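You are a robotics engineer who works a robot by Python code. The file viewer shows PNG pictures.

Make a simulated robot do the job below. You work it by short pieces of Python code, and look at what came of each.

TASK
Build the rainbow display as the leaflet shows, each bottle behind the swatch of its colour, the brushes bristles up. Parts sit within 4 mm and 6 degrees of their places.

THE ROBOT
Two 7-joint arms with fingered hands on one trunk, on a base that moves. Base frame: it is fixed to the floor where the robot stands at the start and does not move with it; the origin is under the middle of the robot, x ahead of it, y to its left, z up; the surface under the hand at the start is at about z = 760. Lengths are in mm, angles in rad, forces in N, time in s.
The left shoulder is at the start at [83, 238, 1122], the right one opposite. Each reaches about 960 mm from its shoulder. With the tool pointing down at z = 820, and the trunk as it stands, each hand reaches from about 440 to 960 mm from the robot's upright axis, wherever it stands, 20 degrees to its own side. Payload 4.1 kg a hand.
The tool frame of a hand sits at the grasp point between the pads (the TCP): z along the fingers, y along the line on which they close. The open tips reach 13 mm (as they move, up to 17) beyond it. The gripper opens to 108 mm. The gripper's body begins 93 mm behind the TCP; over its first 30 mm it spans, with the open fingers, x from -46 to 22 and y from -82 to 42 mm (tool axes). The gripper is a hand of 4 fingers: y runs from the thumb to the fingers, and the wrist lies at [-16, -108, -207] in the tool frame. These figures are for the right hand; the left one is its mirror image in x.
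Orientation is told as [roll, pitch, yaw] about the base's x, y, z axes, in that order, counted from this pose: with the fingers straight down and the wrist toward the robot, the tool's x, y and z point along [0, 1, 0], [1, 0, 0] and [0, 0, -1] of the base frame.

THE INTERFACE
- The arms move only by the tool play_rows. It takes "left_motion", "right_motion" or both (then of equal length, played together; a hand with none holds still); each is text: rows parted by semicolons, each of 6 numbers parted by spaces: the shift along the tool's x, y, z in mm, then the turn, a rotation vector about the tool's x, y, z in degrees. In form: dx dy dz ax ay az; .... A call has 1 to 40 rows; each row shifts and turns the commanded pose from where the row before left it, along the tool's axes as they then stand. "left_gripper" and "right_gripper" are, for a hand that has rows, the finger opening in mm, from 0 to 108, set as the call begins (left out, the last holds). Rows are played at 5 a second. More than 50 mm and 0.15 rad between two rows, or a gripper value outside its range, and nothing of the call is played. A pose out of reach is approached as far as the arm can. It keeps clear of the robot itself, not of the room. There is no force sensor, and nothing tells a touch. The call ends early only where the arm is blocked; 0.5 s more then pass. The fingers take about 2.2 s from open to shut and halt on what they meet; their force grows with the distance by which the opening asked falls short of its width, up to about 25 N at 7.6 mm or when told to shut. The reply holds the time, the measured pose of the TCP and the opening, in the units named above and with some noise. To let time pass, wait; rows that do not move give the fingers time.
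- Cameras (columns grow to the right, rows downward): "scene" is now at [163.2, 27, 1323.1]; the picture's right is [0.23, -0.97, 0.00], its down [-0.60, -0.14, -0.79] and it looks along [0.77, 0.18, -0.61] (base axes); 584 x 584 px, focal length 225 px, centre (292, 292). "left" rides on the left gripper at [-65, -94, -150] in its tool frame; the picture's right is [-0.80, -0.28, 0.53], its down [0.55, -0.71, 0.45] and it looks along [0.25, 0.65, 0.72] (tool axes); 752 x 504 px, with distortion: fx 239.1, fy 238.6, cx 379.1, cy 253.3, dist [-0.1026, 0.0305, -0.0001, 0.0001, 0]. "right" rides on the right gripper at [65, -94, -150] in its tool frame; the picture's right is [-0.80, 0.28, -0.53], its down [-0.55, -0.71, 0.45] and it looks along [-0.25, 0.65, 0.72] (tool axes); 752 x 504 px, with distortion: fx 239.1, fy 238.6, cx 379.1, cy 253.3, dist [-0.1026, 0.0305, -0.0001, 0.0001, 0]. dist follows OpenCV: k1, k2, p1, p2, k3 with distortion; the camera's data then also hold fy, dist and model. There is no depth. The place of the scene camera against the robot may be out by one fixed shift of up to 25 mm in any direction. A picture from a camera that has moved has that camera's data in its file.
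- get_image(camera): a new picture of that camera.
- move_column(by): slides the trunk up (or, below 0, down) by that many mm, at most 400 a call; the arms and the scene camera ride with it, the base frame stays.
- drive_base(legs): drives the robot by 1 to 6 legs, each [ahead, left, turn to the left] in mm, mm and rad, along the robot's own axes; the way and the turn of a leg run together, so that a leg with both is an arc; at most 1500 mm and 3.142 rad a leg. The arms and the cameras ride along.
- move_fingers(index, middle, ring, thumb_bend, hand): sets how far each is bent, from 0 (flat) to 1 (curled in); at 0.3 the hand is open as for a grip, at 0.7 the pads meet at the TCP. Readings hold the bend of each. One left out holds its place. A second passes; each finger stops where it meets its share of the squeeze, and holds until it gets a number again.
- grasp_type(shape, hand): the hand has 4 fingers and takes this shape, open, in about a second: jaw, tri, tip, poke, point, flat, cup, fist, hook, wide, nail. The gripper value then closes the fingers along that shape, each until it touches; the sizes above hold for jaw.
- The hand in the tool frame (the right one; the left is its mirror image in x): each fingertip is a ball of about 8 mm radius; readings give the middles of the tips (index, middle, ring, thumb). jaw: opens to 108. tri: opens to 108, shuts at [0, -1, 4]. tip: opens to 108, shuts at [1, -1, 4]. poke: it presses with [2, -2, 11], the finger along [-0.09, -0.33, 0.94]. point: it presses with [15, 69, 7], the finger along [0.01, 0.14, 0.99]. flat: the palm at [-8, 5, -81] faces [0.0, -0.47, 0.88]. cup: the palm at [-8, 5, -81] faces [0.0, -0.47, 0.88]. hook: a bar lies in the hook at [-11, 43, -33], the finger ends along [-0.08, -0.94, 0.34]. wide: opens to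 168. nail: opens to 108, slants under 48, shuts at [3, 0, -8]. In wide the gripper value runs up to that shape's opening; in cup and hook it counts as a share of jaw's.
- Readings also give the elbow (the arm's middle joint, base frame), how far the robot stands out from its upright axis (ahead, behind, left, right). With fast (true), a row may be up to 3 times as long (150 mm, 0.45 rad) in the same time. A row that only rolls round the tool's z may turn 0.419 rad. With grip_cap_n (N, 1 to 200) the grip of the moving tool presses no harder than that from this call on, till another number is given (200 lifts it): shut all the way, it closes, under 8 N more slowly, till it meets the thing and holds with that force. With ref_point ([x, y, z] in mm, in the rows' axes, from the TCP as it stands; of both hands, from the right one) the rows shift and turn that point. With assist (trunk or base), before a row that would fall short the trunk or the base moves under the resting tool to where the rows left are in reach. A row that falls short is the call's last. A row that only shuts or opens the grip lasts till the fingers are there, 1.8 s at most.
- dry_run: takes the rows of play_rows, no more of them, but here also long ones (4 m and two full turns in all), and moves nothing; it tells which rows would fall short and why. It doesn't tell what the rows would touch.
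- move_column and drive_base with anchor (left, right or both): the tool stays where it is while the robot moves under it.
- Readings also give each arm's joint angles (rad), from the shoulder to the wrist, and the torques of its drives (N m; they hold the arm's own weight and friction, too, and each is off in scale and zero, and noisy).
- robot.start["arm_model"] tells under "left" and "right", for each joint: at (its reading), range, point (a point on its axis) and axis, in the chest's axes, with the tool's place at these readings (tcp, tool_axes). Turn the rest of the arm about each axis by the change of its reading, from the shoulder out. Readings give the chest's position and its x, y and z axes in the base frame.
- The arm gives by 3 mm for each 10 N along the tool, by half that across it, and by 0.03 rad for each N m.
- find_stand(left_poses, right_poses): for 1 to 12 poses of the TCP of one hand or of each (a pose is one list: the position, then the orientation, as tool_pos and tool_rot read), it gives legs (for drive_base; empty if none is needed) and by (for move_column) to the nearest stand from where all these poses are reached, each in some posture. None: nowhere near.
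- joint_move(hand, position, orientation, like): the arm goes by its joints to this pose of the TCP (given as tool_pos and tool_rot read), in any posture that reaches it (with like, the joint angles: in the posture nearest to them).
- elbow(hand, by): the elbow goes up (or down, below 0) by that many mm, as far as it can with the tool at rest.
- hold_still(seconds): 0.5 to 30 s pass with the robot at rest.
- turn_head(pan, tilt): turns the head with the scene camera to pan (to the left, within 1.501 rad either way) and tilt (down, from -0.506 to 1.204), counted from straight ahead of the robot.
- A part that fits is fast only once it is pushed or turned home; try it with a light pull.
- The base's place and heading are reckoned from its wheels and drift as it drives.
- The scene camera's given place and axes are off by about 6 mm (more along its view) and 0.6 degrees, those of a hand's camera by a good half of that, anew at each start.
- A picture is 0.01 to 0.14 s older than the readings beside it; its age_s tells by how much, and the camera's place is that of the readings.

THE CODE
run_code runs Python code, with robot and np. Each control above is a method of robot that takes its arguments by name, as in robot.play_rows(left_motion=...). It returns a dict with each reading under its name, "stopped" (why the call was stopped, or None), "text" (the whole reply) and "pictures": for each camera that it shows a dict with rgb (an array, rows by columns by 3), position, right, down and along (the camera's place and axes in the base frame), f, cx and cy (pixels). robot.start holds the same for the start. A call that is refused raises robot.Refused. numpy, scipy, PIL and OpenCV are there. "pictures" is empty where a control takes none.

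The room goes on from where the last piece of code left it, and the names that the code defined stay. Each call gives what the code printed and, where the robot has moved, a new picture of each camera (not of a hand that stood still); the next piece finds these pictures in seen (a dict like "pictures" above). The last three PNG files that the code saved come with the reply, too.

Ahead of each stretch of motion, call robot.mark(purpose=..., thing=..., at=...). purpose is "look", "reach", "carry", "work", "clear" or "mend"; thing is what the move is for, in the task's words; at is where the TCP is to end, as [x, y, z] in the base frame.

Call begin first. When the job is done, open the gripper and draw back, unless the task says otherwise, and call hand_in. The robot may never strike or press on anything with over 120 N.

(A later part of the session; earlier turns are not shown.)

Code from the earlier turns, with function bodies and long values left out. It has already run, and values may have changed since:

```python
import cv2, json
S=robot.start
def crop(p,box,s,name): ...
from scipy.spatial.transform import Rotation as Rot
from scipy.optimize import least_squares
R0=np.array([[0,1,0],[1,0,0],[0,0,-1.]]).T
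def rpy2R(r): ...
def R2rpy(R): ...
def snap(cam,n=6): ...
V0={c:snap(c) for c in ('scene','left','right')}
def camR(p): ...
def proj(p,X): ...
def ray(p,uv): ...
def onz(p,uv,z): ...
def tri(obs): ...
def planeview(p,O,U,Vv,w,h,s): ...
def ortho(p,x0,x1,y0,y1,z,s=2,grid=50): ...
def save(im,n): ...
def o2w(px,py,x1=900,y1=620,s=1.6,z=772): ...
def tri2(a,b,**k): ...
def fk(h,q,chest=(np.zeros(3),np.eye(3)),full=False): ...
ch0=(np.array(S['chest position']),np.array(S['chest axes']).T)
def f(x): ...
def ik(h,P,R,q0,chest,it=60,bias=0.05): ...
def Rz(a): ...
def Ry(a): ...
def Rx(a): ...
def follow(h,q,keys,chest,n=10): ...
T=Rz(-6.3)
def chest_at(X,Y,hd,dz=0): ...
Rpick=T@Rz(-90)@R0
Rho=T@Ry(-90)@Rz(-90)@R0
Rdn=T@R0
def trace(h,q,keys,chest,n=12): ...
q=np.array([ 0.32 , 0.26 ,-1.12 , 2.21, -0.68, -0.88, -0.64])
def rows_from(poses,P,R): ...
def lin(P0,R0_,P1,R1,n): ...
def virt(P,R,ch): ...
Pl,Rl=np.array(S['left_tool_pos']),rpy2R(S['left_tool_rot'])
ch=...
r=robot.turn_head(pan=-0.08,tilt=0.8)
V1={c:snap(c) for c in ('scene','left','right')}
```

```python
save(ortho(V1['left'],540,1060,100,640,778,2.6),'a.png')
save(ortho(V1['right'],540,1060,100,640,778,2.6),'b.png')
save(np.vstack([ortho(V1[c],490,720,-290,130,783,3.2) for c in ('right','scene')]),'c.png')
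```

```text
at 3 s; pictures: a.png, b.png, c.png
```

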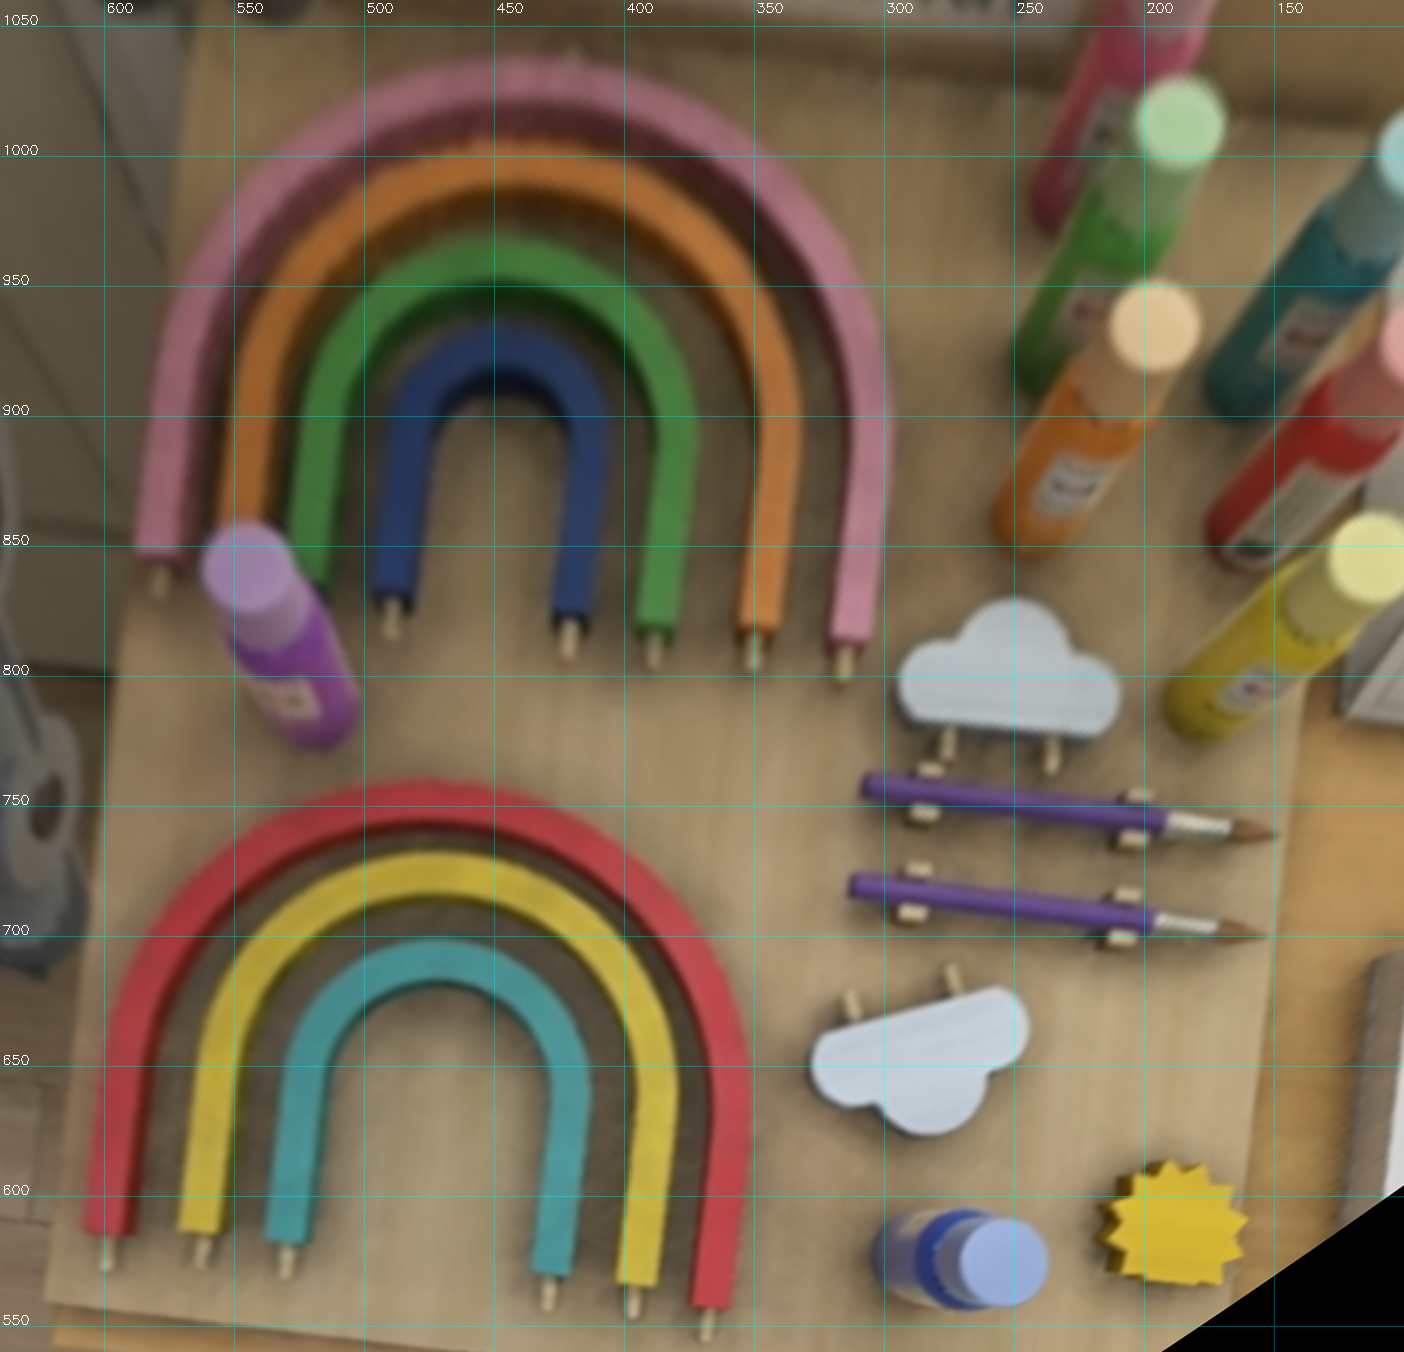

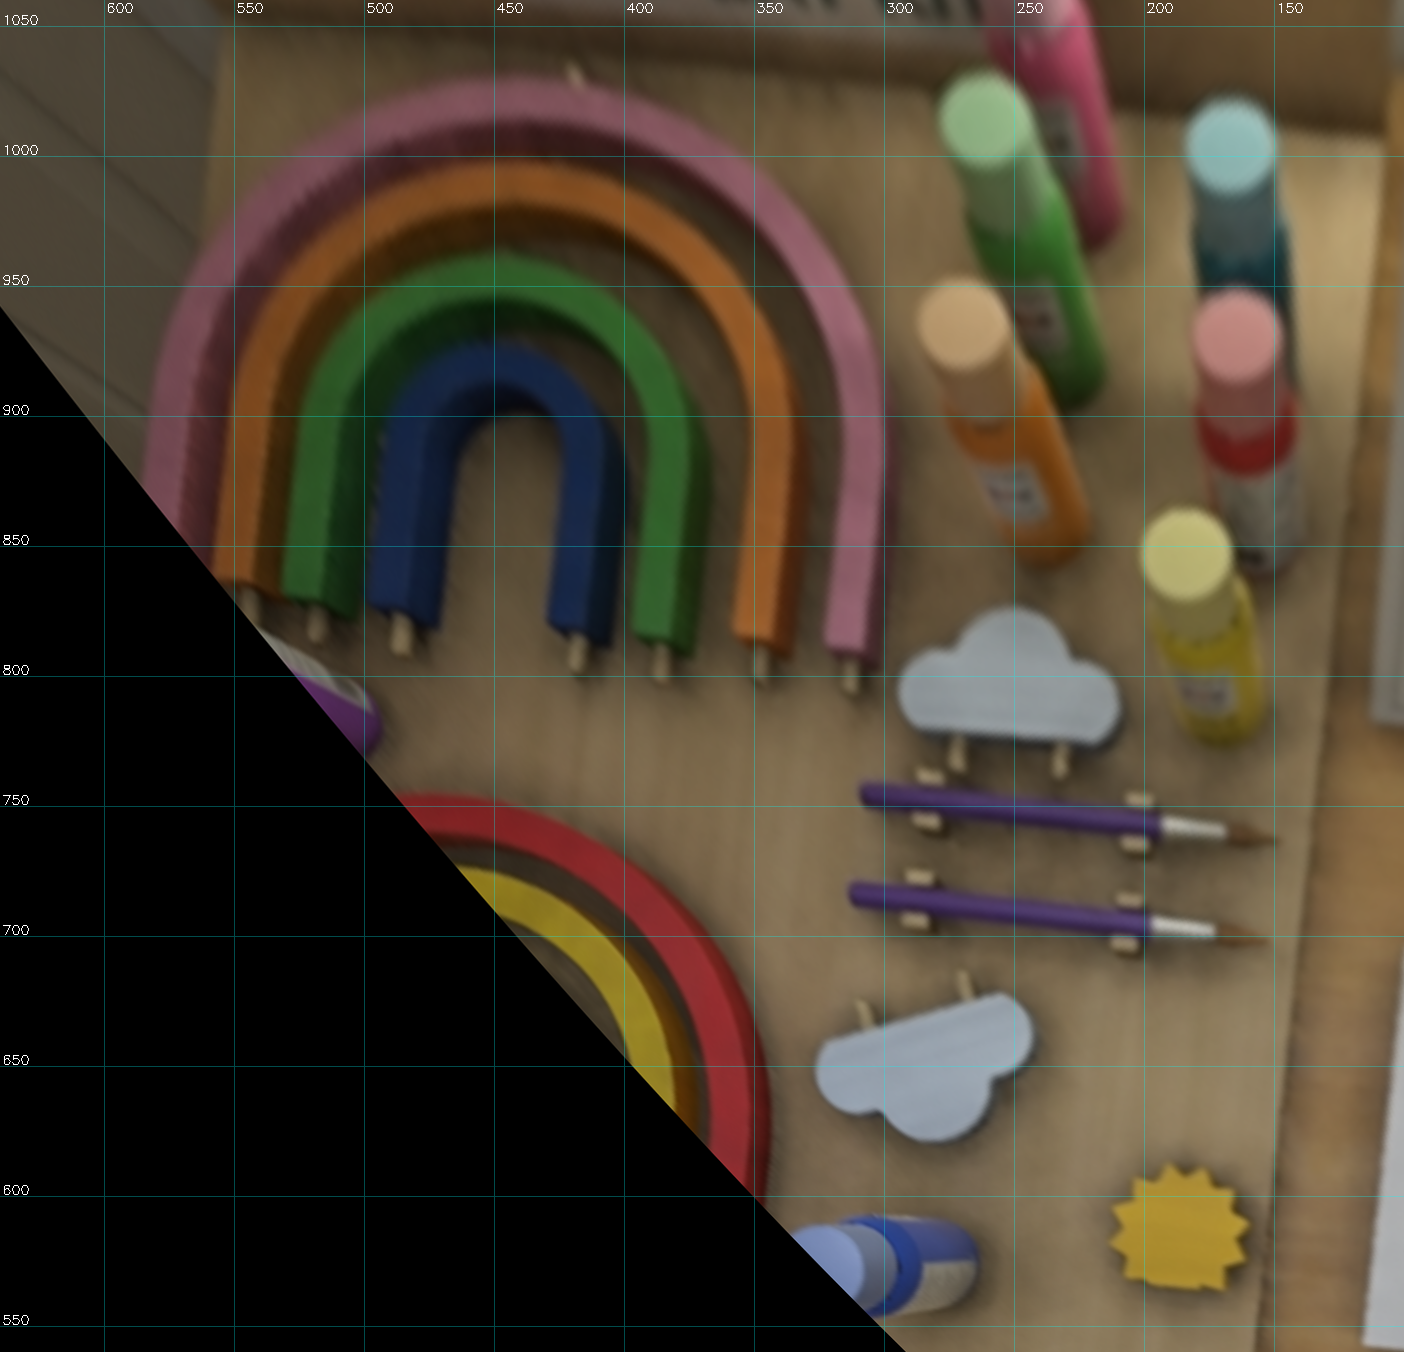

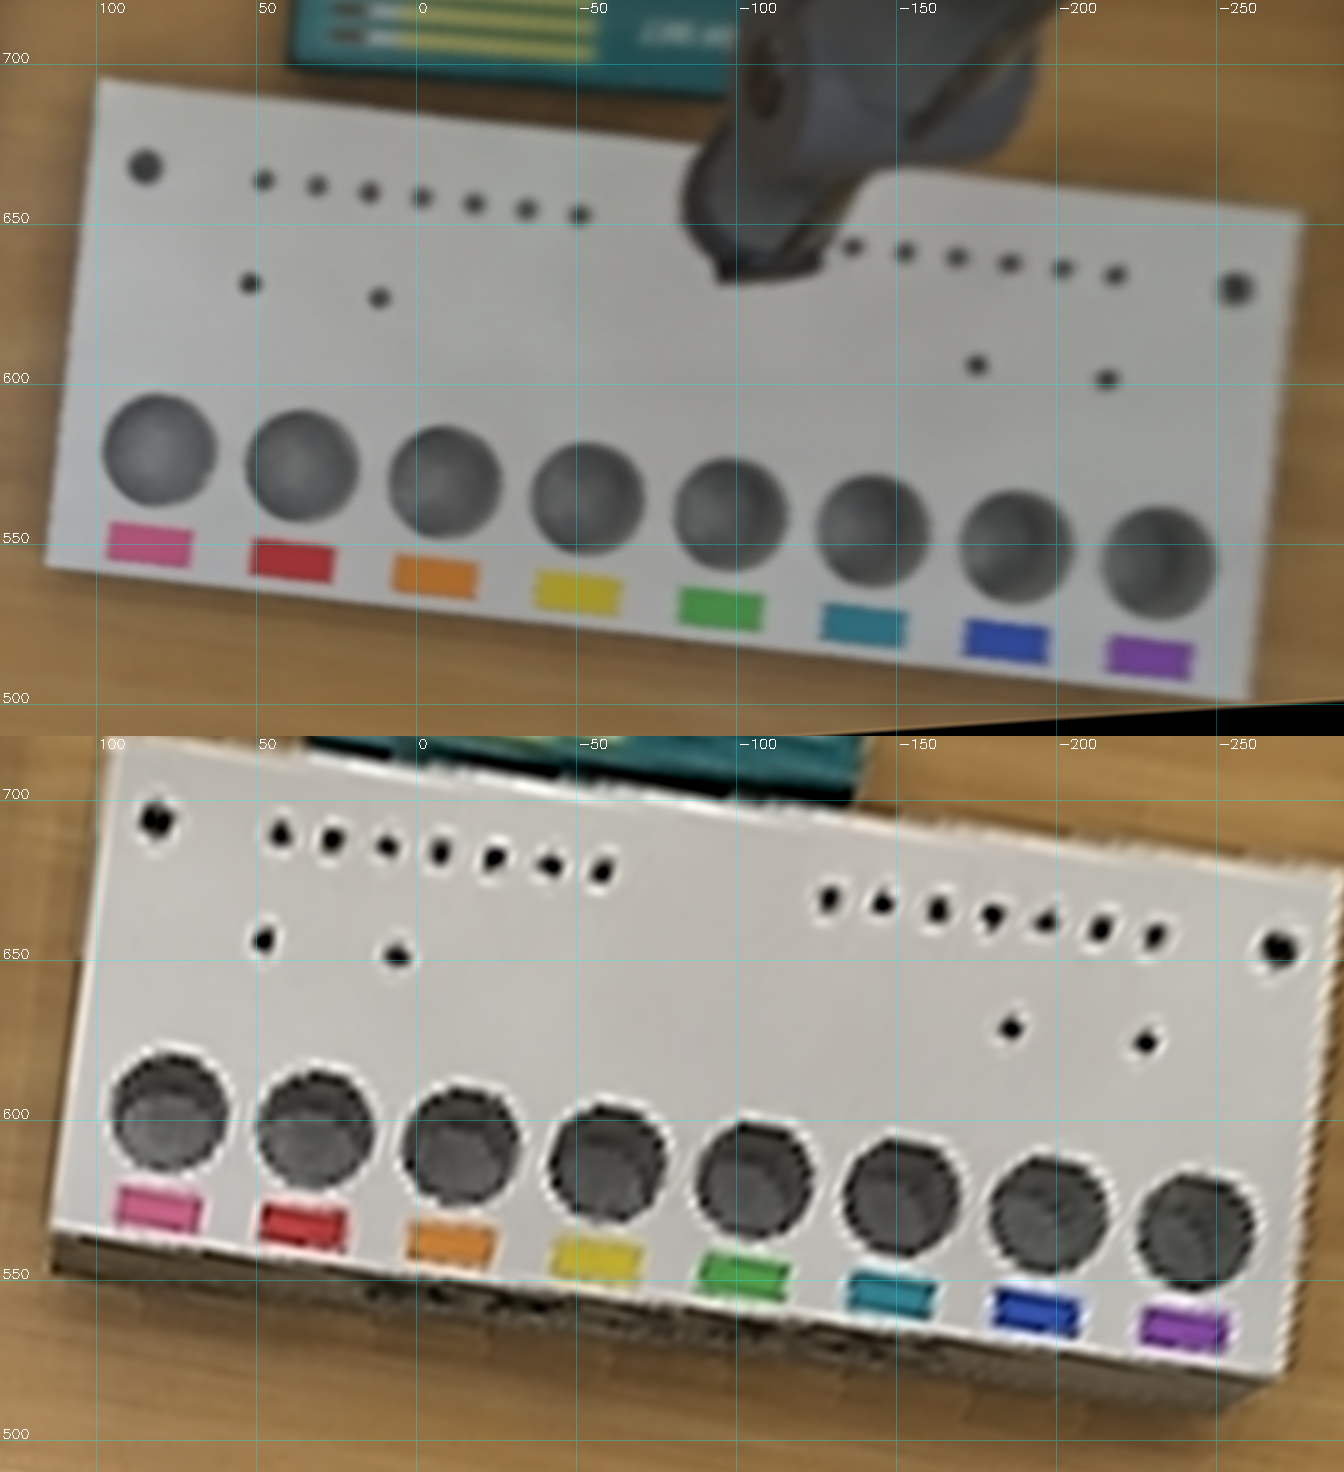

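```python
from scipy import ndimage as ndi
CAL={c:np.zeros(6) for c in ('left','right','scene')}
def corr(p,x=None,odo=None):
    x=CAL[p['cam']] if x is None else x
    q=dict(p); R=camR(p); pos=p['position']+R@x[:3]; R=R@Rot.from_rotvec(x[3:6]/1000).as_matrix()
    if odo is not None:
        Q=Rot.from_rotvec([0,0,odo[2]/1000]).as_matrix(); pos=Q@pos+np.r_[odo[:2],0]; R=Q@R
    q['position']=pos; q['right'],q['down'],q['along']=R.T; return q
# base model: origin between navy holes on the top face; x away from robot, y left
G=np.array([34.5,16.5,171.,-32.,93.5,41.,-89.,45.,-118.])
def base_pts(G):
    d={}
    for s,n in ((1,'L'),(-1,'R')):
        for k in range(7): d[f'a{k}{n}']=(0,s*(G[0]+k*G[1]),0)
        d['br'+n]=(0,s*G[2],0); d['c0'+n]=(G[3],s*G[4],0); d['c1'+n]=(G[3],s*(G[4]+G[5]),0)
    for k in range(8): d[f'b{k}']=(G[6],(3.5-k)*G[7],0); d[f's{k}']=(G[8],(3.5-k)*G[7],0)
    return {k:np.array(v,float) for k,v in d.items()}
B=np.array([649.,-85.3,783.,-6.3])
def b2w(X,B_=None):
    b=B if B_ is None else B_; return np.asarray(X,float)@Rz(b[3]).T+b[:3]
def find_holes(p,q,B_=None,skip=()):
    b=B if B_ is None else B_; out={}; s=4; Tm=Rz(b[3])
    pf=dict(q); pf['rgb']=p['rgb'].astype(np.float32)
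    for k,X in base_pts(G).items():
        if k in skip: continue
        Xw=b2w(X,b); big=k[0]=='b' and k[1]!='r'; sw=k[0]=='s'
        h=22 if big else 18 if sw else 12 if k[:2]=='br' else 8.5
        ok=True
        for it in range(3):
            uv=proj(q,Xw); H,W=p['rgb'].shape[:2]
            cs=proj(q,Xw+np.array([[h,h,0],[h,-h,0],[-h,h,0],[-h,-h,0]]))
            if (Xw-q['position'])@q['along']<20 or cs.min()<1 or cs[:,0].max()>W-2 or cs[:,1].max()>H-2: ok=False;break
            im=planeview(pf,Xw-h*Tm[:,0]-h*Tm[:,1],Tm[:,1],Tm[:,0],2*h+.26,2*h+.26,s)
            yy,xx=np.mgrid[:im.shape[0],:im.shape[1]]; a=yy/s-h; c=xx/s-h; rr=np.hypot(a,c)
            g=im.mean(2)
            if sw:
                sat=(im.max(2)-im.min(2)); m=(np.abs(a)<9.5); ring=(np.abs(c)>16.5)&m
                w=np.clip(sat-np.median(sat[ring])-8,0,None)*m; w=np.minimum(w,0.7*w.max())
                ok=w.max()>15 and np.std(g[ring])<0.08*np.mean(g[ring]) and 250<(w>0.6*w.max()).sum()/s/s<480
            else:
                ring=(rr>h-1.2)&(rr<h); A=np.c_[np.ones(ring.sum()),a[ring],c[ring]]; co=np.linalg.lstsq(A,g[ring],rcond=None)[0]
                bg=co[0]+co[1]*a+co[2]*c; dk=(1-g/np.maximum(bg,1))*(rr<h-1.2)
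                w=np.clip(dk-0.06,0,0.2 if big else 1)
                col=im[ring].mean(0)
                ok=dk.max()>0.22 and np.std((g-bg)[ring])<0.06*co[0] and (col.max()-col.min())<0.16*col.mean() and co[0]>70 and np.hypot(co[1],co[2])*h<0.15*co[0]
            if w.sum()<=0: ok=False;break
            Xw=Xw+Tm[:,0]*(w*a).sum()/w.sum()+Tm[:,1]*(w*c).sum()/w.sum()
        if ok and np.linalg.norm(Xw-b2w(X,b))<7: out[k]=proj(q,Xw)
    return out
CAL['scene'][:3]=camR(V1['scene']).T@(Rz(-6.3)@np.array([-12.3,1.2,-16]))
OBS=[]
def addobs(p,extra=None,odo=False,B_=None,skip=(),holes=True):
    o=dict(p=p,uv=find_holes(p,corr(p),B_,skip) if holes else {},odo=odo)
    if extra: o['uv'].update(extra)
    OBS.append(o); return o
B0=np.array([652.9,-80.8,783,-6.3])
for c in ('left','right'):
    print(c,list(addobs(V0[c],odo=True,B_=B0)['uv']))
for c in ('left','right','scene'): print(c,list(addobs(V1[c])['uv']))
for o in OBS:
    q=corr(o['p']); b=B0 if o['odo'] else B
    print(o['p']['cam'],{k:tuple(((onz(q,uv,783)-b[:3])@Rz(b[3]))[:2].round(1)) for k,uv in o['uv'].items()})
```

```text
left ['a0L', 'a1L', 'a2L', 'a3L', 'a4L', 'a5L', 'a6L', 'brL', 'c0L', 'c1L', 'a0R', 'a1R', 'b0', 's0', 'b1', 's1', 'b2', 's2']
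right ['a0L', 'a1L', 'a2L', 'a3L', 'a4L', 'a5L', 'a6L', 'brL', 'c0L', 'c1L', 'a0R', 'a1R', 'a2R', 'a3R', 'a4R', 'b0', 's0', 'b1', 's1', 'b2', 's2', 'b3', 's3', 'b4', 's4', 'b5', 's5', 's6', 's7']
left ['a6L', 'brL']
right ['a0L', 'a1L', 'a2L', 'a3L', 'a4L', 'a5L', 'a6L', 'brL', 'c0L', 'c1L', 'a2R', 'a3R', 'a4R', 'a5R', 'a6R', 'brR', 'c0R', 'c1R', 'b0', 's0', 'b1', 's1', 'b2', 's2', 'b3', 's3', 'b4', 's4', 'b5', 's5', 'b6', 's6', 'b7']
scene ['a0L', 'a1L', 'a2L', 'a3L', 'a4L', 'a5L', 'a6L', 'brL', 'c0L', 'c1L', 'a0R', 'a1R', 'a2R', 'a3R', 'a4R', 'a5R', 'a6R', 'brR', 'c0R', 'c1R', 'b0', 's0', 'b1', 's1', 'b2', 's2', 'b3', 's3', 'b4', 's4', 's6', 's7']
left {'a0L': (np.float64(-0.5), np.float64(35.0)), 'a1L': (np.float64(-0.1), np.float64(51.2)), 'a2L': (np.float64(-0.2), np.float64(67.8)), 'a3L': (np.float64(0.2), np.float64(84.1)), 'a4L': (np.float64(0.3), np.float64(100.4)), 'a5L': (np.float64(0.4), np.float64(117.0)), 'a6L': (np.float64(0.7), np.float64(133.4)), 'brL': (np.float64(1.1), np.float64(170.7)), 'c0L': (np.float64(-32.3), np.float64(93.9)), 'c1L': (np.float64(-31.7), np.float64(134.4)), 'a0R': (np.float64(-1.5), np.float64(-33.7)), 'a1R': (np.float64(-1.5), np.float64(-50.3)), 'b0': (np.float64(-86.6), np.float64(157.2)), 's0': (np.float64(-116.1), np.float64(157.4)), 'b1': (np.float64(-87.1), np.float64(112.7)), 's1': (np.float64(-116.5), np.float64(112.8)), 'b2': (np.float64(-87.5), np.float64(68.2)), 's2': (np.float64(-117.1), np.float64(68.3))}
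right {'a0L': (np.float64(0.1), np.float64(35.1)), 'a1L': (np.float64(0.2), np.float64(51.8)), 'a2L': (np.float64(0.3), np.float64(68.2)), 'a3L': (np.float64(0.3), np.float64(84.6)), 'a4L': (np.float64(0.2), np.float64(101.1)), 'a5L': (np.float64(0.1), np.float64(117.5)), 'a6L': (np.float64(0.3), np.float64(134.0)), 'brL': (np.float64(0.2), np.float64(171.6)), 'c0L': (np.float64(-32.3), np.float64(94.3)), 'c1L': (np.float64(-32.4), np.float64(135.0)), 'a0R': (np.float64(0.1), np.float64(-34.2)), 'a1R': (np.float64(0.1), np.float64(-50.5)), 'a2R': (np.float64(0.1), np.float64(-67.3)), 'a3R': (np.float64(-0.0), np.float64(-83.6)), 'a4R': (np.float64(0.1), np.float64(-100.3)), 'b0': (np.float64(-87.1), np.float64(157.4)), 's0': (np.float64(-116.8), np.float64(157.4)), 'b1': (np.float64(-87.2), np.float64(112.6)), 's1': (np.float64(-116.9), np.float64(112.5)), 'b2': (np.float64(-87.3), np.float64(67.7)), 's2': (np.float64(-116.9), np.float64(67.6)), 'b3': (np.float64(-87.4), np.float64(23.0)), 's3': (np.float64(-117.0), np.float64(22.8)), 'b4': (np.float64(-87.4), np.float64(-21.9)), 's4': (np.float64(-117.1), np.float64(-21.9)), 'b5': (np.float64(-87.5), np.float64(-66.7)), 's5': (np.float64(-117.1), np.float64(-66.8)), 's6': (np.float64(-117.2), np.float64(-111.8)), 's7': (np.float64(-117.3), np.float64(-156.6))}
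left {'a6L': (np.float64(0.3), np.float64(134.5)), 'brL': (np.float64(0.8), np.float64(171.7))}
right {'a0L': (np.float64(-0.0), np.float64(34.4)), 'a1L': (np.float64(-0.1), np.float64(51.0)), 'a2L': (np.float64(-0.0), np.float64(67.5)), 'a3L': (np.float64(0.1), np.float64(84.0)), 'a4L': (np.float64(-0.1), np.float64(100.5)), 'a5L': (np.float64(0.1), np.float64(116.9)), 'a6L': (np.float64(0.0), np.float64(133.7)), 'brL': (np.float64(0.1), np.float64(171.0)), 'c0L': (np.float64(-32.6), np.float64(93.7)), 'c1L': (np.float64(-32.4), np.float64(134.4)), 'a2R': (np.float64(-0.3), np.float64(-68.0)), 'a3R': (np.float64(-0.2), np.float64(-84.3)), 'a4R': (np.float64(-0.2), np.float64(-100.9)), 'a5R': (np.float64(-0.1), np.float64(-117.5)), 'a6R': (np.float64(-0.3), np.float64(-134.1)), 'brR': (np.float64(-0.4), np.float64(-171.9)), 'c0R': (np.float64(-32.9), np.float64(-94.1)), 'c1R': (np.float64(-33.0), np.float64(-135.1)), 'b0': (np.float64(-87.4), np.float64(156.9)), 's0': (np.float64(-117.0), np.float64(156.7)), 'b1': (np.float64(-87.5), np.float64(112.1)), 's1': (np.float64(-117.0), np.float64(111.9)), 'b2': (np.float64(-87.6), np.float64(67.2)), 's2': (np.float64(-117.1), np.float64(67.0)), 'b3': (np.float64(-87.8), np.float64(22.3)), 's3': (np.float64(-117.3), np.float64(22.2)), 'b4': (np.float64(-87.7), np.float64(-22.7)), 's4': (np.float64(-117.4), np.float64(-22.7)), 'b5': (np.float64(-88.0), np.float64(-67.6)), 's5': (np.float64(-117.6), np.float64(-67.8)), 'b6': (np.float64(-88.0), np.float64(-112.6)), 's6': (np.float64(-117.7), np.float64(-112.7)), 'b7': (np.float64(-88.1), np.float64(-157.4))}
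scene {'a0L': (np.float64(0.6), np.float64(35.5)), 'a1L': (np.float64(0.5), np.float64(51.3)), 'a2L': (np.float64(0.6), np.float64(68.5)), 'a3L': (np.float64(1.0), np.float64(84.9)), 'a4L': (np.float64(0.8), np.float64(101.1)), 'a5L': (np.float64(0.8), np.float64(117.7)), 'a6L': (np.float64(0.9), np.float64(133.7)), 'brL': (np.float64(1.0), np.float64(171.5)), 'c0L': (np.float64(-31.9), np.float64(94.6)), 'c1L': (np.float64(-31.5), np.float64(135.1)), 'a0R': (np.float64(-0.4), np.float64(-33.8)), 'a1R': (np.float64(0.1), np.float64(-50.0)), 'a2R': (np.float64(-0.0), np.float64(-66.9)), 'a3R': (np.float64(-0.0), np.float64(-83.7)), 'a4R': (np.float64(-0.0), np.float64(-99.9)), 'a5R': (np.float64(-0.2), np.float64(-116.5)), 'a6R': (np.float64(-0.8), np.float64(-133.0)), 'brR': (np.float64(-0.7), np.float64(-170.8)), 'c0R': (np.float64(-33.2), np.float64(-92.7)), 'c1R': (np.float64(-33.0), np.float64(-133.7)), 'b0': (np.float64(-86.7), np.float64(158.0)), 's0': (np.float64(-116.2), np.float64(157.9)), 'b1': (np.float64(-87.0), np.float64(113.4)), 's1': (np.float64(-116.5), np.float64(113.7)), 'b2': (np.float64(-87.2), np.float64(68.8)), 's2': (np.float64(-116.7), np.float64(68.9)), 'b3': (np.float64(-87.5), np.float64(24.2)), 's3': (np.float64(-116.9), np.float64(24.4)), 'b4': (np.float64(-87.7), np.float64(-20.5)), 's4': (np.float64(-117.1), np.float64(-20.3)), 's6': (np.float64(-117.9), np.float64(-109.8)), 's7': (np.float64(-118.2), np.float64(-154.7))}
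at 3 s; pictures: none, as the robot has not moved
```

```python
np.set_printoptions(legacy='1.25')
def ouv(p,px,py,x1,y1,s,z): return proj(p,np.array([x1-py/s,y1-px/s,z]))
F1={'pnR':((569,638),(578,652)),'pnL':((392,617),(401,632)),'pgR':((655,649),(661,662)),'poR':((754,652),(762,661)),'ppR':((845,663),(850,676)),
'cA0':((948,744),(958,752)),'cA1':((1052,754),(1061,760)),'cB0':((853,1005),(865,1013)),'cB1':((953,979),(964,985)),'capO':((1155,326),(963,324)),'capG':((1181,124),(983,117)),
'sun':((1180,1226),(1180,1228)),'r0':((931,769),(930,776)),'r1':((924,812),(927,821)),'r2':((1139,796),(1140,800)),'r3':((1134,838),(1135,843)),'r4':((919,869),(920,877)),'r5':((912,912),(915,920)),'r6':((1127,895),(1130,900)),'r7':((1122,937),(1125,944))}
for k,(a,b) in F1.items():
    OBS[2]['uv'][k]=ouv(V1['left'],*a,1060,640,2.6,778); OBS[3]['uv'][k]=ouv(V1['right'],*b,1060,640,2.6,778)
F0={'capO':((960,229),(792,989-748)),'capG':((980,58),(811,817-748)),'pnR':((519,582),(523,1336-748)),'pnL':((371,559),(374,1321-748)),'poR':((676,590),(677,1343-748)),'ppR':((753,596),(755,1351-748)),'cA0':((842,667),(845,1423-748)),'cA1':((930,676),(934,1430-748))}
for k,(a,b) in F0.items():
    OBS[0]['uv'][k]=ouv(V0['left'],*a,1080,660,2.2,778); OBS[1]['uv'][k]=ouv(V0['right'],*b,1080,660,2.2,778)
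for k,(a,b) in {'sun':((689,489),(682,492)),'cB1':((552,335),(549,341)),'cB0':((486,352),(488,357))}.items():
    OBS[0]['uv'][k]=ouv(V0['left'],*a,900,620,1.6,772); OBS[1]['uv'][k]=ouv(V0['right'],*b,900,620,1.6,772)
ODO=np.array([-4.,-4.,0]); FP={}
def BA(verbose=True,sp=0.3,sr=0.7):
    global ODO,B,G
    bp=base_pts(G); cnt={}
    for o in OBS:
        for k in o['uv']:
            if k not in bp: cnt.setdefault(k,[]).append(o)
    names=[k for k in cnt if len(cnt[k])>1]
    for k in names:
        if k not in FP: FP[k]=tri([(corr(o['p'],odo=ODO if o['odo'] else None),o['uv'][k]) for o in cnt[k]])[0]
    n=len(OBS); x0=np.r_[CAL['left'],CAL['right'],CAL['scene'],ODO,B,G,np.array([FP[k] for k in names]).ravel(),np.zeros(6*n)]
    G0=G.copy(); m=34+3*len(names)
    def res(x,split=False):
        cal=dict(left=x[:6],right=x[6:12],scene=x[12:18]); b=x[21:25]; P={k:b2w(v,b) for k,v in base_pts(x[25:34]).items()}
        P.update({k:x[34+3*i:37+3*i] for i,k in enumerate(names)}); out=[]
        for i,o in enumerate(OBS):
            ks=[k for k in o['uv'] if k in P]
            if not ks: out.append(np.zeros(0)); continue
            q=corr(o['p'],cal[o['p']['cam']]+x[m+6*i:m+6*i+6],x[18:21] if o['odo'] else None)
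            w=np.array([1/0.15 if k in bp else 1/0.35 for k in ks])[:,None]
            d=proj(q,np.array([P[k] for k in ks]))-np.array([o['uv'][k] for k in ks])
            out.append(d if split else (d*w).ravel())
        if split: return out
        pr=np.r_[x[:3]/2.5,x[3:6]/5,x[6:9]/2.5,x[9:12]/5,x[12:15]/20,x[15:18]/10,x[18:21]/20,(x[25:34]-G0)/5,(x[m:].reshape(-1,6)/np.array([sp]*3+[sr]*3)).ravel()]
        return np.concatenate(out+[pr])
    r=least_squares(res,x0,loss='soft_l1',f_scale=2,max_nfev=25); x=r.x
    CAL['left'],CAL['right'],CAL['scene'],ODO,B,G=x[:6].copy(),x[6:12].copy(),x[12:18].copy(),x[18:21].copy(),x[21:25].copy(),x[25:34].copy()
    for i,k in enumerate(names): FP[k]=x[34+3*i:37+3*i].copy()
    sd=np.sqrt(np.diag(np.linalg.pinv(r.jac.T@r.jac)))
    if verbose:
        for c,i in (('left',0),('right',6),('scene',12)): print(c,CAL[c],'+-',sd[i:i+6])
        print('odo',ODO,'B',B,'+-',sd[21:25],'G',G)
        for i,(o,d) in enumerate(zip(OBS,res(x,True))): print(i,o['p']['cam'],len(d),'rms %.2f'%np.sqrt(np.mean(d**2)) if len(d) else '',x[m+6*i:m+6*i+6])
    return x
x=BA(); print({k:v.round(1) for k,v in FP.items()})
```

```text
left [-0.05  0.44  0.27  0.53  1.33 -5.78] +- [2.16 2.06 1.84 2.49 2.15 2.76]
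right [ 0.62 -0.2  -0.17  1.41  2.28  5.35] +- [2.15 2.01 1.9  2.35 2.01 2.72]
scene [ 3.16 12.91  2.82 -7.11 -5.59  0.97] +- [3.23 3.04 3.21 2.77 3.27 2.82]
odo [-3.44 -3.57 -0.23] B [649.75 -83.85 786.26  -6.65] +- [2.36 4.03 4.86 0.21] G [  34.43   16.4   170.16  -32.44   93.21   40.45  -87.11   44.54 -116.54]
0 left 29 rms 0.19 [-0.08 -0.04 -0.05  0.08 -0.07 -0.07]
1 right 40 rms 0.14 [-0.12  0.15  0.19 -0.43  0.15 -0.41]
2 left 22 rms 0.11 [ 0.08  0.05  0.06 -0.07  0.1  -0.02]
3 right 53 rms 0.13 [ 0.13 -0.15 -0.19  0.46 -0.11  0.51]
4 scene 32 rms 0.06 [ 0.    0.    0.   -0.03 -0.03  0.  ]
{'capO': array([866.5, 239.1, 869.9]), 'capG': array([928.3, 231.9, 870.9]), 'pnR': array([814.7, 420. , 776.8]), 'pnL': array([821.9, 487.6, 778.1]), 'poR': array([810.2, 348.5, 777.5]), 'ppR': array([805.1, 313.6, 778.5]), 'cA0': array([775.3, 273. , 776.1]), 'cA1': array([771.9, 232.7, 775.8]), 'sun': array([589.3, 186.2, 782.2]), 'cB1': array([684.8, 270.9, 776.4]), 'cB0': array([674.7, 309.8, 775.3]), 'pgR': array([810. , 386.9, 778.3]), 'r0': array([763.5, 281.6, 781.8]), 'r1': array([747.4, 283.7, 779.6]), 'r2': array([754.2, 201.3, 780.6]), 'r3': array([737.9, 203.3, 780.7]), 'r4': array([725.3, 285.9, 781. ]), 'r5': array([709.1, 288.2, 780. ]), 'r6': array([716.3, 205.5, 779.7]), 'r7': array([699.7, 207.5, 779.8])}
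at 3 s; pictures: none, as the robot has not moved
```

```python
LAST=r if isinstance(r,dict) else None
LOG=[]
def tp(rd,h): return np.array(rd[h+'_tool_pos'],float),rpy2R(rd[h+'_tool_rot'])
r1={'left_tool_pos':[684.9,472.5,1092.1],'left_tool_rot':[-0.002,0.001,-0.114],'right_tool_pos':[671.3,47.1,1068.3],'right_tool_rot':[-0.002,0.003,-0.111]}
for h in ('left','right'):
    for rd,V in ((S,V0),(r1,V1)):
        P,R=tp(rd,h); print(h,R.T@(V[h]['position']-P),(R.T@camR(V[h])).T.ravel().round(4).tolist())
print(type(r),list(seen))
# arc model: origin between the feet, mid thickness; columns u (lateral), n (face normal), w (up)
ARC=dict(t=16.,w=15.5,leg=70.,peg=13.,pr=2.6)
def arc_r(k): return 34.6+16.5*k
def arc_curve(r,leg,n=60):
    a=np.linspace(0,np.pi,n); l=np.linspace(0,leg,12)[:-1]
    return np.r_[np.c_[np.full(11,r),l],np.c_[r*np.cos(a),leg+r*np.sin(a)],np.c_[np.full(11,-r),l[::-1]]]
def arc_lines(k):
    r=arc_r(k); t=ARC['t']/2; w=ARC['w']/2; L=[]
    for dr in (-w,w):
        c=arc_curve(r+dr,ARC['leg'])
        for n in (-t,t): L.append(np.c_[c[:,0],np.full(len(c),n),c[:,1]])
    for s in (1,-1):
        L.append(np.array([[s*r-w,-t,0],[s*r+w,-t,0],[s*r+w,t,0],[s*r-w,t,0],[s*r-w,-t,0]]))
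        a=np.linspace(0,2*np.pi,17); L.append(np.c_[s*r+ARC['pr']*np.cos(a),ARC['pr']*np.sin(a),np.full(17,-ARC['peg'])]); L.append(np.array([[s*r,0,0],[s*r,0,-ARC['peg']]]))
    return L
def overlay(q,lines,box=None,s=6,pts=(),pad=15,col=(255,255,0),gain=1.0,ticks=True):
    uvs=[proj(q,l) for l in lines]; H,W=q['rgb'].shape[:2]
    if box is None:
        a=np.vstack(uvs+[proj(q,np.array(pts)).reshape(-1,2)] if len(pts) else uvs); box=(int(max(0,a[:,0].min()-pad)),int(max(0,a[:,1].min()-pad)),int(min(W,a[:,0].max()+pad)),int(min(H,a[:,1].max()+pad)))
    x0,y0,x1,y1=box
    M=np.array([[s,0,-x0*s],[0,s,-y0*s]],float)
    im=cv2.warpAffine(q['rgb'],M,((x1-x0)*s,(y1-y0)*s),flags=cv2.INTER_CUBIC)
    im=np.clip(im.astype(float)*gain,0,255).astype(np.uint8); ov=im.copy()
    for uv in uvs: cv2.polylines(ov,[np.round((uv-[x0,y0])*s*16).astype(np.int32)],False,col,1,cv2.LINE_AA,4)
    for X in pts:
        c=np.round((proj(q,X)-[x0,y0])*s).astype(int); cv2.drawMarker(ov,tuple(int(v) for v in c),(255,0,0),cv2.MARKER_CROSS,9,1)
    im=cv2.addWeighted(im,0.35,ov,0.65,0)
    cv2.putText(im,f'{q["cam"]} x0={x0} y0={y0} s={s}',(3,12),0,0.45,(255,255,255),1)
    return im
def hcat(ims):
    H=max(i.shape[0] for i in ims); return np.hstack([np.pad(i,((0,H-i.shape[0]),(0,4),(0,0))) for i in ims])
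def vcat(ims):
    W=max(i.shape[1] for i in ims); return np.vstack([np.pad(i,((0,4),(0,W-i.shape[1]),(0,0))) for i in ims])
def xf(L,P,R): return [l@R.T+P for l in L]
def flatR(yaw):
    w=Rz(yaw)@[1,0,0]; n=np.array([0,0,-1.]); return np.array([np.cross(n,w),n,w]).T
d=FP['pnL']-FP['pnR']; yw=np.degrees(np.arctan2(-d[0],d[1])); Rn=flatR(yw); Pn=(FP['pnL']+FP['pnR'])/2+Rn[:,2]*7; Pn[2]=775.5
print(Pn,yw)
save(hcat([overlay(corr(V1[c]),xf(arc_lines(0),Pn,Rn),s=8,gain=1.5) for c in ('left','right')]),'a.png')
```

```text
left [ -64.95  -93.   -150.38] [-0.7988, -0.2818, 0.5315, 0.5477, -0.706, 0.4489, 0.2487, 0.6497, 0.7183]
left [ -64.74  -93.53 -150.48] [-0.7979, -0.2832, 0.5321, 0.5487, -0.7068, 0.4465, 0.2496, 0.6482, 0.7194]
right [  65.4   -95.07 -150.44] [-0.7983, 0.2837, -0.5313, -0.5495, -0.7043, 0.4496, -0.2466, 0.6508, 0.7181]
right [  65.01  -94.26 -150.45] [-0.7978, 0.2819, -0.5329, -0.5487, -0.7059, 0.4479, -0.2499, 0.6498, 0.7179]
<class 'dict'> ['scene', 'right', 'left']
[825.27 453.09 775.5 ] -6.131118780557708
at 3 s; pictures: a.png
```

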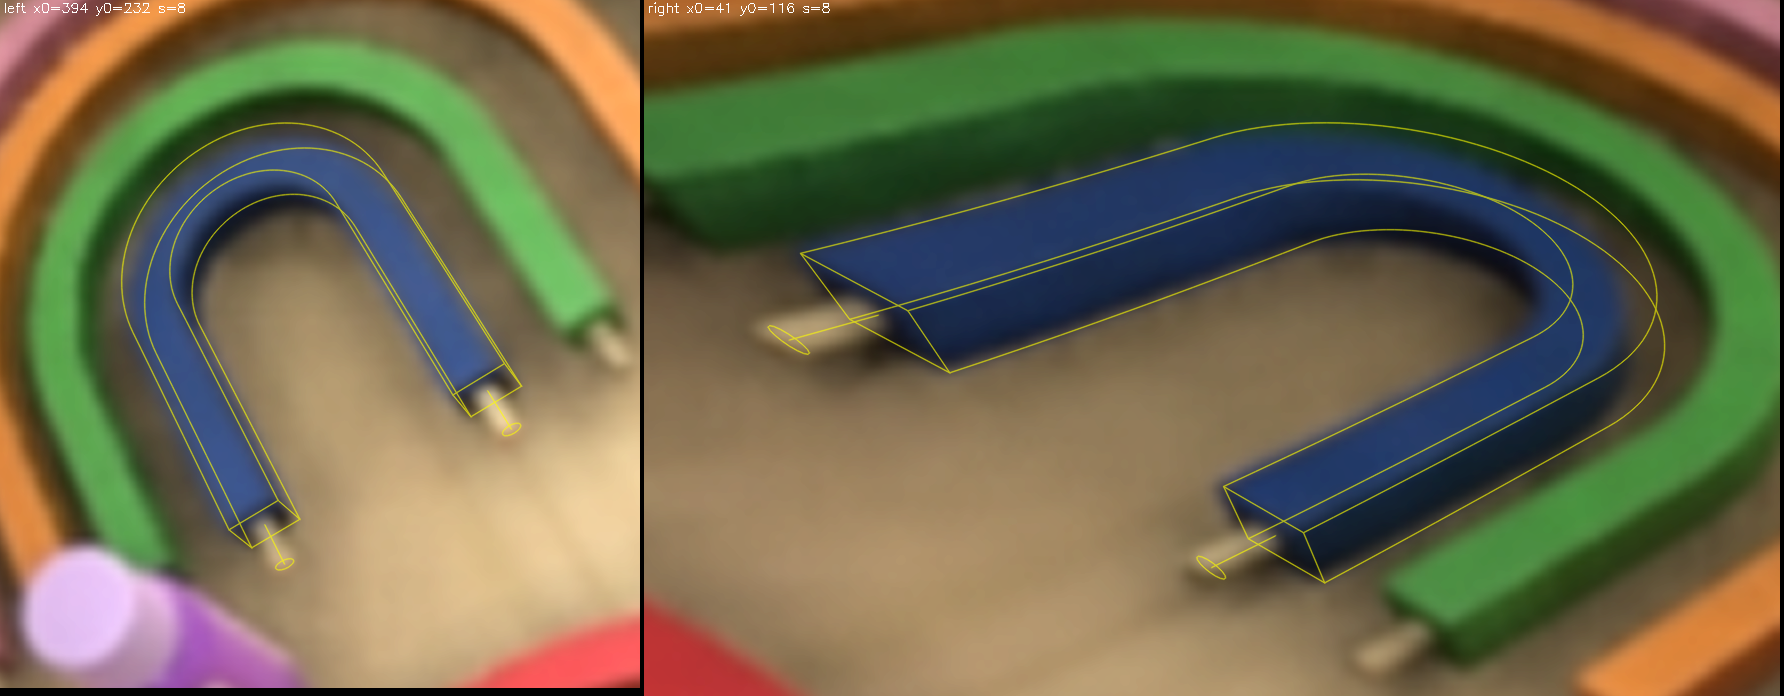

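```python
from scipy.interpolate import CubicSpline, PchipInterpolator
MOUNT={}
for h,sg in (('left',-1),('right',1)):
    M=np.array([[-0.7982,0.2826*sg,-0.5320*sg],[-0.5487*sg,-0.7058,0.4481],[-0.2487*sg,0.6496,0.7185]]).T
    U_,_,Vt=np.linalg.svd(M); MOUNT[h]=(np.array([65.*sg,-94,-150.4]),U_@Vt)
def toolof(p):
    t,M=MOUNT[p['cam']]; R=camR(p)@M.T; return p['position']-R@t,R
CMD={h:toolof(V1[h]) for h in ('left','right')}
def dense(P,R,way,m=240):
    Ps=[np.asarray(P,float)]+[np.asarray(w[0],float) for w in way]; Rs=[R]+[w[1] for w in way]
    d=[max(np.linalg.norm(Ps[i+1]-Ps[i])/45,Rot.from_matrix(Rs[i+1]@Rs[i].T).magnitude()/0.135,1e-3) for i in range(len(way))]
    t=np.r_[0,np.cumsum(np.sqrt(d))]; ts=np.linspace(0,t[-1],m)
    Rm=Rs[len(Rs)//2]; rv=np.array([Rot.from_matrix(r@Rm.T).as_rotvec() for r in Rs])
    return PchipInterpolator(t,np.array(Ps))(ts),Rot.from_rotvec(PchipInterpolator(t,rv)(ts))*Rot.from_matrix(Rm)
def plan(P,R,way,v=40,w=0.125,n=None,ease=True):
    p,r=dense(P,R,way)
    ds=np.maximum(np.linalg.norm(np.diff(p,axis=0),axis=1)/v,(r[1:]*r[:-1].inv()).magnitude()/w)+1e-9
    s=np.r_[0,np.cumsum(ds)]; L=s[-1]
    def prof(n):
        k=np.arange(n); a=np.minimum(1,np.minimum((k+1)/2.5,(n-k)/3.5)) if ease else np.ones(n); return a
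    if n is None:
        n=1
        while prof(n).sum()<L-1e-6: n+=1
    a=prof(n); u=np.cumsum(a)/a.sum()*L; i=np.interp(u,s,np.arange(len(s))); out=[]
    for x in i:
        j=min(int(x),len(s)-2); f=x-j
        out.append((p[j]+(p[j+1]-p[j])*f,(Rot.from_rotvec((r[j+1]*r[j].inv()).as_rotvec()*f)*r[j]).as_matrix()))
    return out
def go(left=None,right=None,lg=None,rg=None,dry=False,v=40,w=0.125,hold=0,ease=True,delay={},quiet=False,**kw):
    global LAST
    way={h:x for h,x in (('left',left),('right',right)) if x is not None}
    way={h:(x if len(x) else [CMD[h]]) for h,x in way.items()}
    n=max(len(plan(*CMD[h],way[h],v,w,ease=ease))+delay.get(h,0) for h in way)
    ps={h:[CMD[h]]*delay.get(h,0)+plan(*CMD[h],way[h],v,w,n-delay.get(h,0),ease) for h in way}
    for h in ps: ps[h]+= [ps[h][-1]]*hold
    a={h+'_motion':rows_from(ps[h],*CMD[h]) for h in ps}
    if dry:
        print(n,'rows:',robot.dry_run(**a)['text'].split('\n')[0]); return ps
    if lg is not None: a['left_gripper']=lg
    if rg is not None: a['right_gripper']=rg
    r=robot.play_rows(**a,**kw); LAST=r; LOG.append(r)
    for h in ps: CMD[h]=ps[h][-1]
    if r['stopped']: print('STOPPED',r['stopped'],r['text'])
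    if not quiet:
      for h in ps:
        P,R=tp(r,h); print(h,'t',r['t'],'pos',P,'err',P-CMD[h][0],'rot err',np.degrees(Rot.from_matrix(R@CMD[h][1].T).as_rotvec()),'w',r[h+'_width'],'elbow',r[h+'_elbow'],'q',np.round(r[h+'_joint angles'],2))
    return r
ARC.update(leg=65.,peg=14.)
Rg=Rz(yw-90)@R0
Pg=Pn+Rn@np.array([0,0,30.])+Rz(yw)@[0,-34.6,0]
print(Pg)
pre=np.r_[Pg[:2],845]
go(left=[(pre+[-25,8,70],Rz(yw-80)@R0),(pre,Rg)],dry=True)
robot.mark(purpose="reach",thing="navy arc",at=pre.tolist())
r=go(left=[(pre+[-25,8,70],Rz(yw-80)@R0),(pre,Rg)],lg=26)
print(r['text'])
V2={c:snap(c,3) for c in ('scene','left','right')}
```

```text
[851.4  415.48 775.5 ]
16 rows: every row is in reach
left t 6.5 pos [852.6 414.8 845. ] err [ 1.2  -0.68  0.  ] rot err [ 0.15 -0.19 -0.13] w 23.7 elbow [538.5, 568.5, 998.3] q [ 0.9   0.82 -0.38  1.23  1.61 -1.68 -1.16]
t: 6.5
left_tool_pos: [852.6, 414.8, 845.0]
left_tool_rot: [0.003, 0.003, -1.68]
left_width: 23.7
left_shape: jaw
left_bend: [0.6, 0.6, 0.6, 0.62]
left_fingertips: [[-8.9, 19.4, 4.7], [10.1, 20.8, 4.1], [27.8, 21.2, 0.1], [0.5, -21.2, 3.6]]
left_joint angles: [0.897, 0.815, -0.384, 1.225, 1.609, -1.679, -1.162]
left_joint torques: [24.61, 12.12, 8.02, 4.67, 0.13, 0.21, -0.07]
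left_elbow: [538.5, 568.5, 998.3]
right_tool_pos: [671.3, 47.2, 1068.4]
right_tool_rot: [-0.002, 0.003, -0.111]
right_width: 107.6
right_shape: jaw
right_bend: [0.3, 0.3, 0.3, 0.3]
right_fingertips: [[9.4, 60.5, 3.9], [-10.5, 61.9, 4.7], [-27.7, 62.1, -0.5], [-7.0, -60.6, 2.5]]
right_joint angles: [1.658, 0.84, -1.038, 1.888, -1.899, 1.679, -1.792]
right_joint torques: [24.11, 5.65, 10.54, -0.61, -0.14, -0.23, 0.05]
right_elbow: [506.5, -281.3, 1236.1]
left joints allow a turn about the tool's z of: [1.047, -2.618]
trunk travel left (down, up): [-625.0, 315.0]
robot x, y, heading: [119.9, 147.4, -0.114]
stands out: [762.0, 289.0, 546.0, 452.0]
chest position: [123.1, 149.6, 1119.2]
chest axes: [[0.9936, -0.1125, -0.0047], [0.1125, 0.9937, -0.001], [0.0048, 0.0004, 1.0]]
head pan, tilt: [-0.08, 0.801]
at 6 s; pictures: scene, left
```

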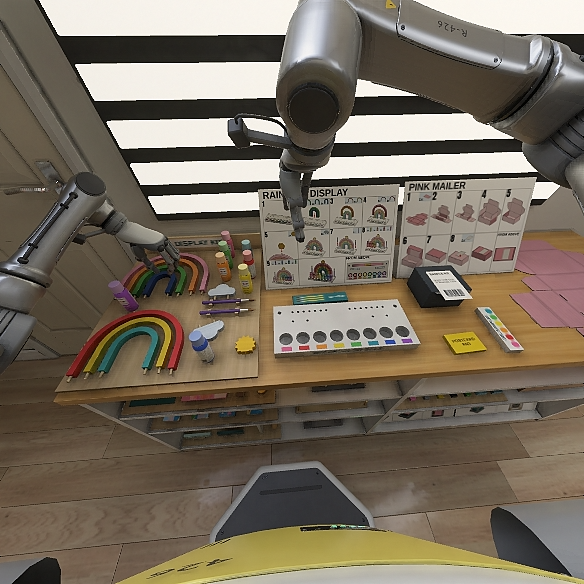

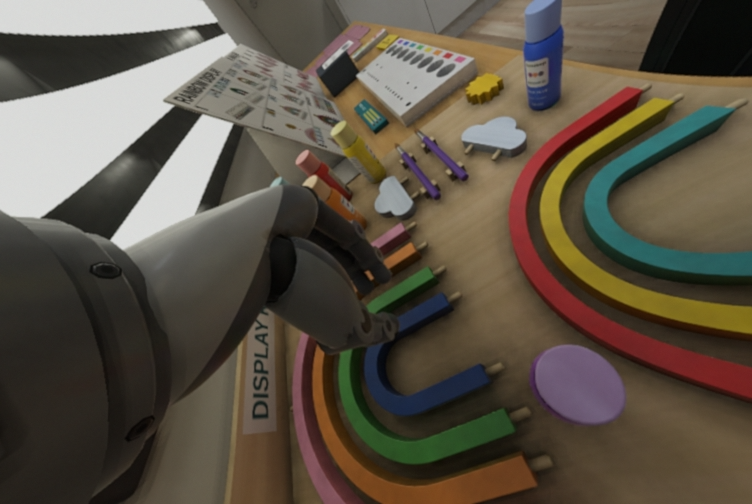

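```python
def montage(q,pts,h=12,s=8,cols=7,gain=1.3):
    ims=[];info={}
    for k,X in pts.items():
        uv=proj(q,X); 
        M=np.array([[s,0,(h-uv[0])*s],[0,s,(h-uv[1])*s]],float)
        im=np.clip(cv2.warpAffine(q['rgb'],M,(2*h*s,2*h*s),flags=cv2.INTER_CUBIC)*gain,0,255).astype(np.uint8)
        cv2.drawMarker(im,(h*s,h*s),(255,0,0),cv2.MARKER_CROSS,9,1); cv2.putText(im,k,(2,12),0,0.45,(255,255,255),1); ims.append(im)
    return vcat([hcat(ims[i:i+cols]) for i in range(0,len(ims),cols)])
o=addobs(V2['left']); print(list(o['uv']))
q=corr(V2['left'])
save(montage(q,FP),'a.png')
save(overlay(q,xf(arc_lines(0),Pn,Rn),box=(330,210,570,480),s=5,gain=1.4),'b.png')
save(ortho(q,540,1060,100,640,778,2.6),'c.png')
print(toolof(V2['left'])[0],R2rpy(toolof(V2['left'])[1])*1000)
```

```text
['a0L', 'a2L', 'a3L', 'a4L', 'a5L', 'a1R']
[852.51 415.33 844.6 ] [    3.19     2.24 -1678.7 ]
at 6 s; pictures: a.png, b.png, c.png
```

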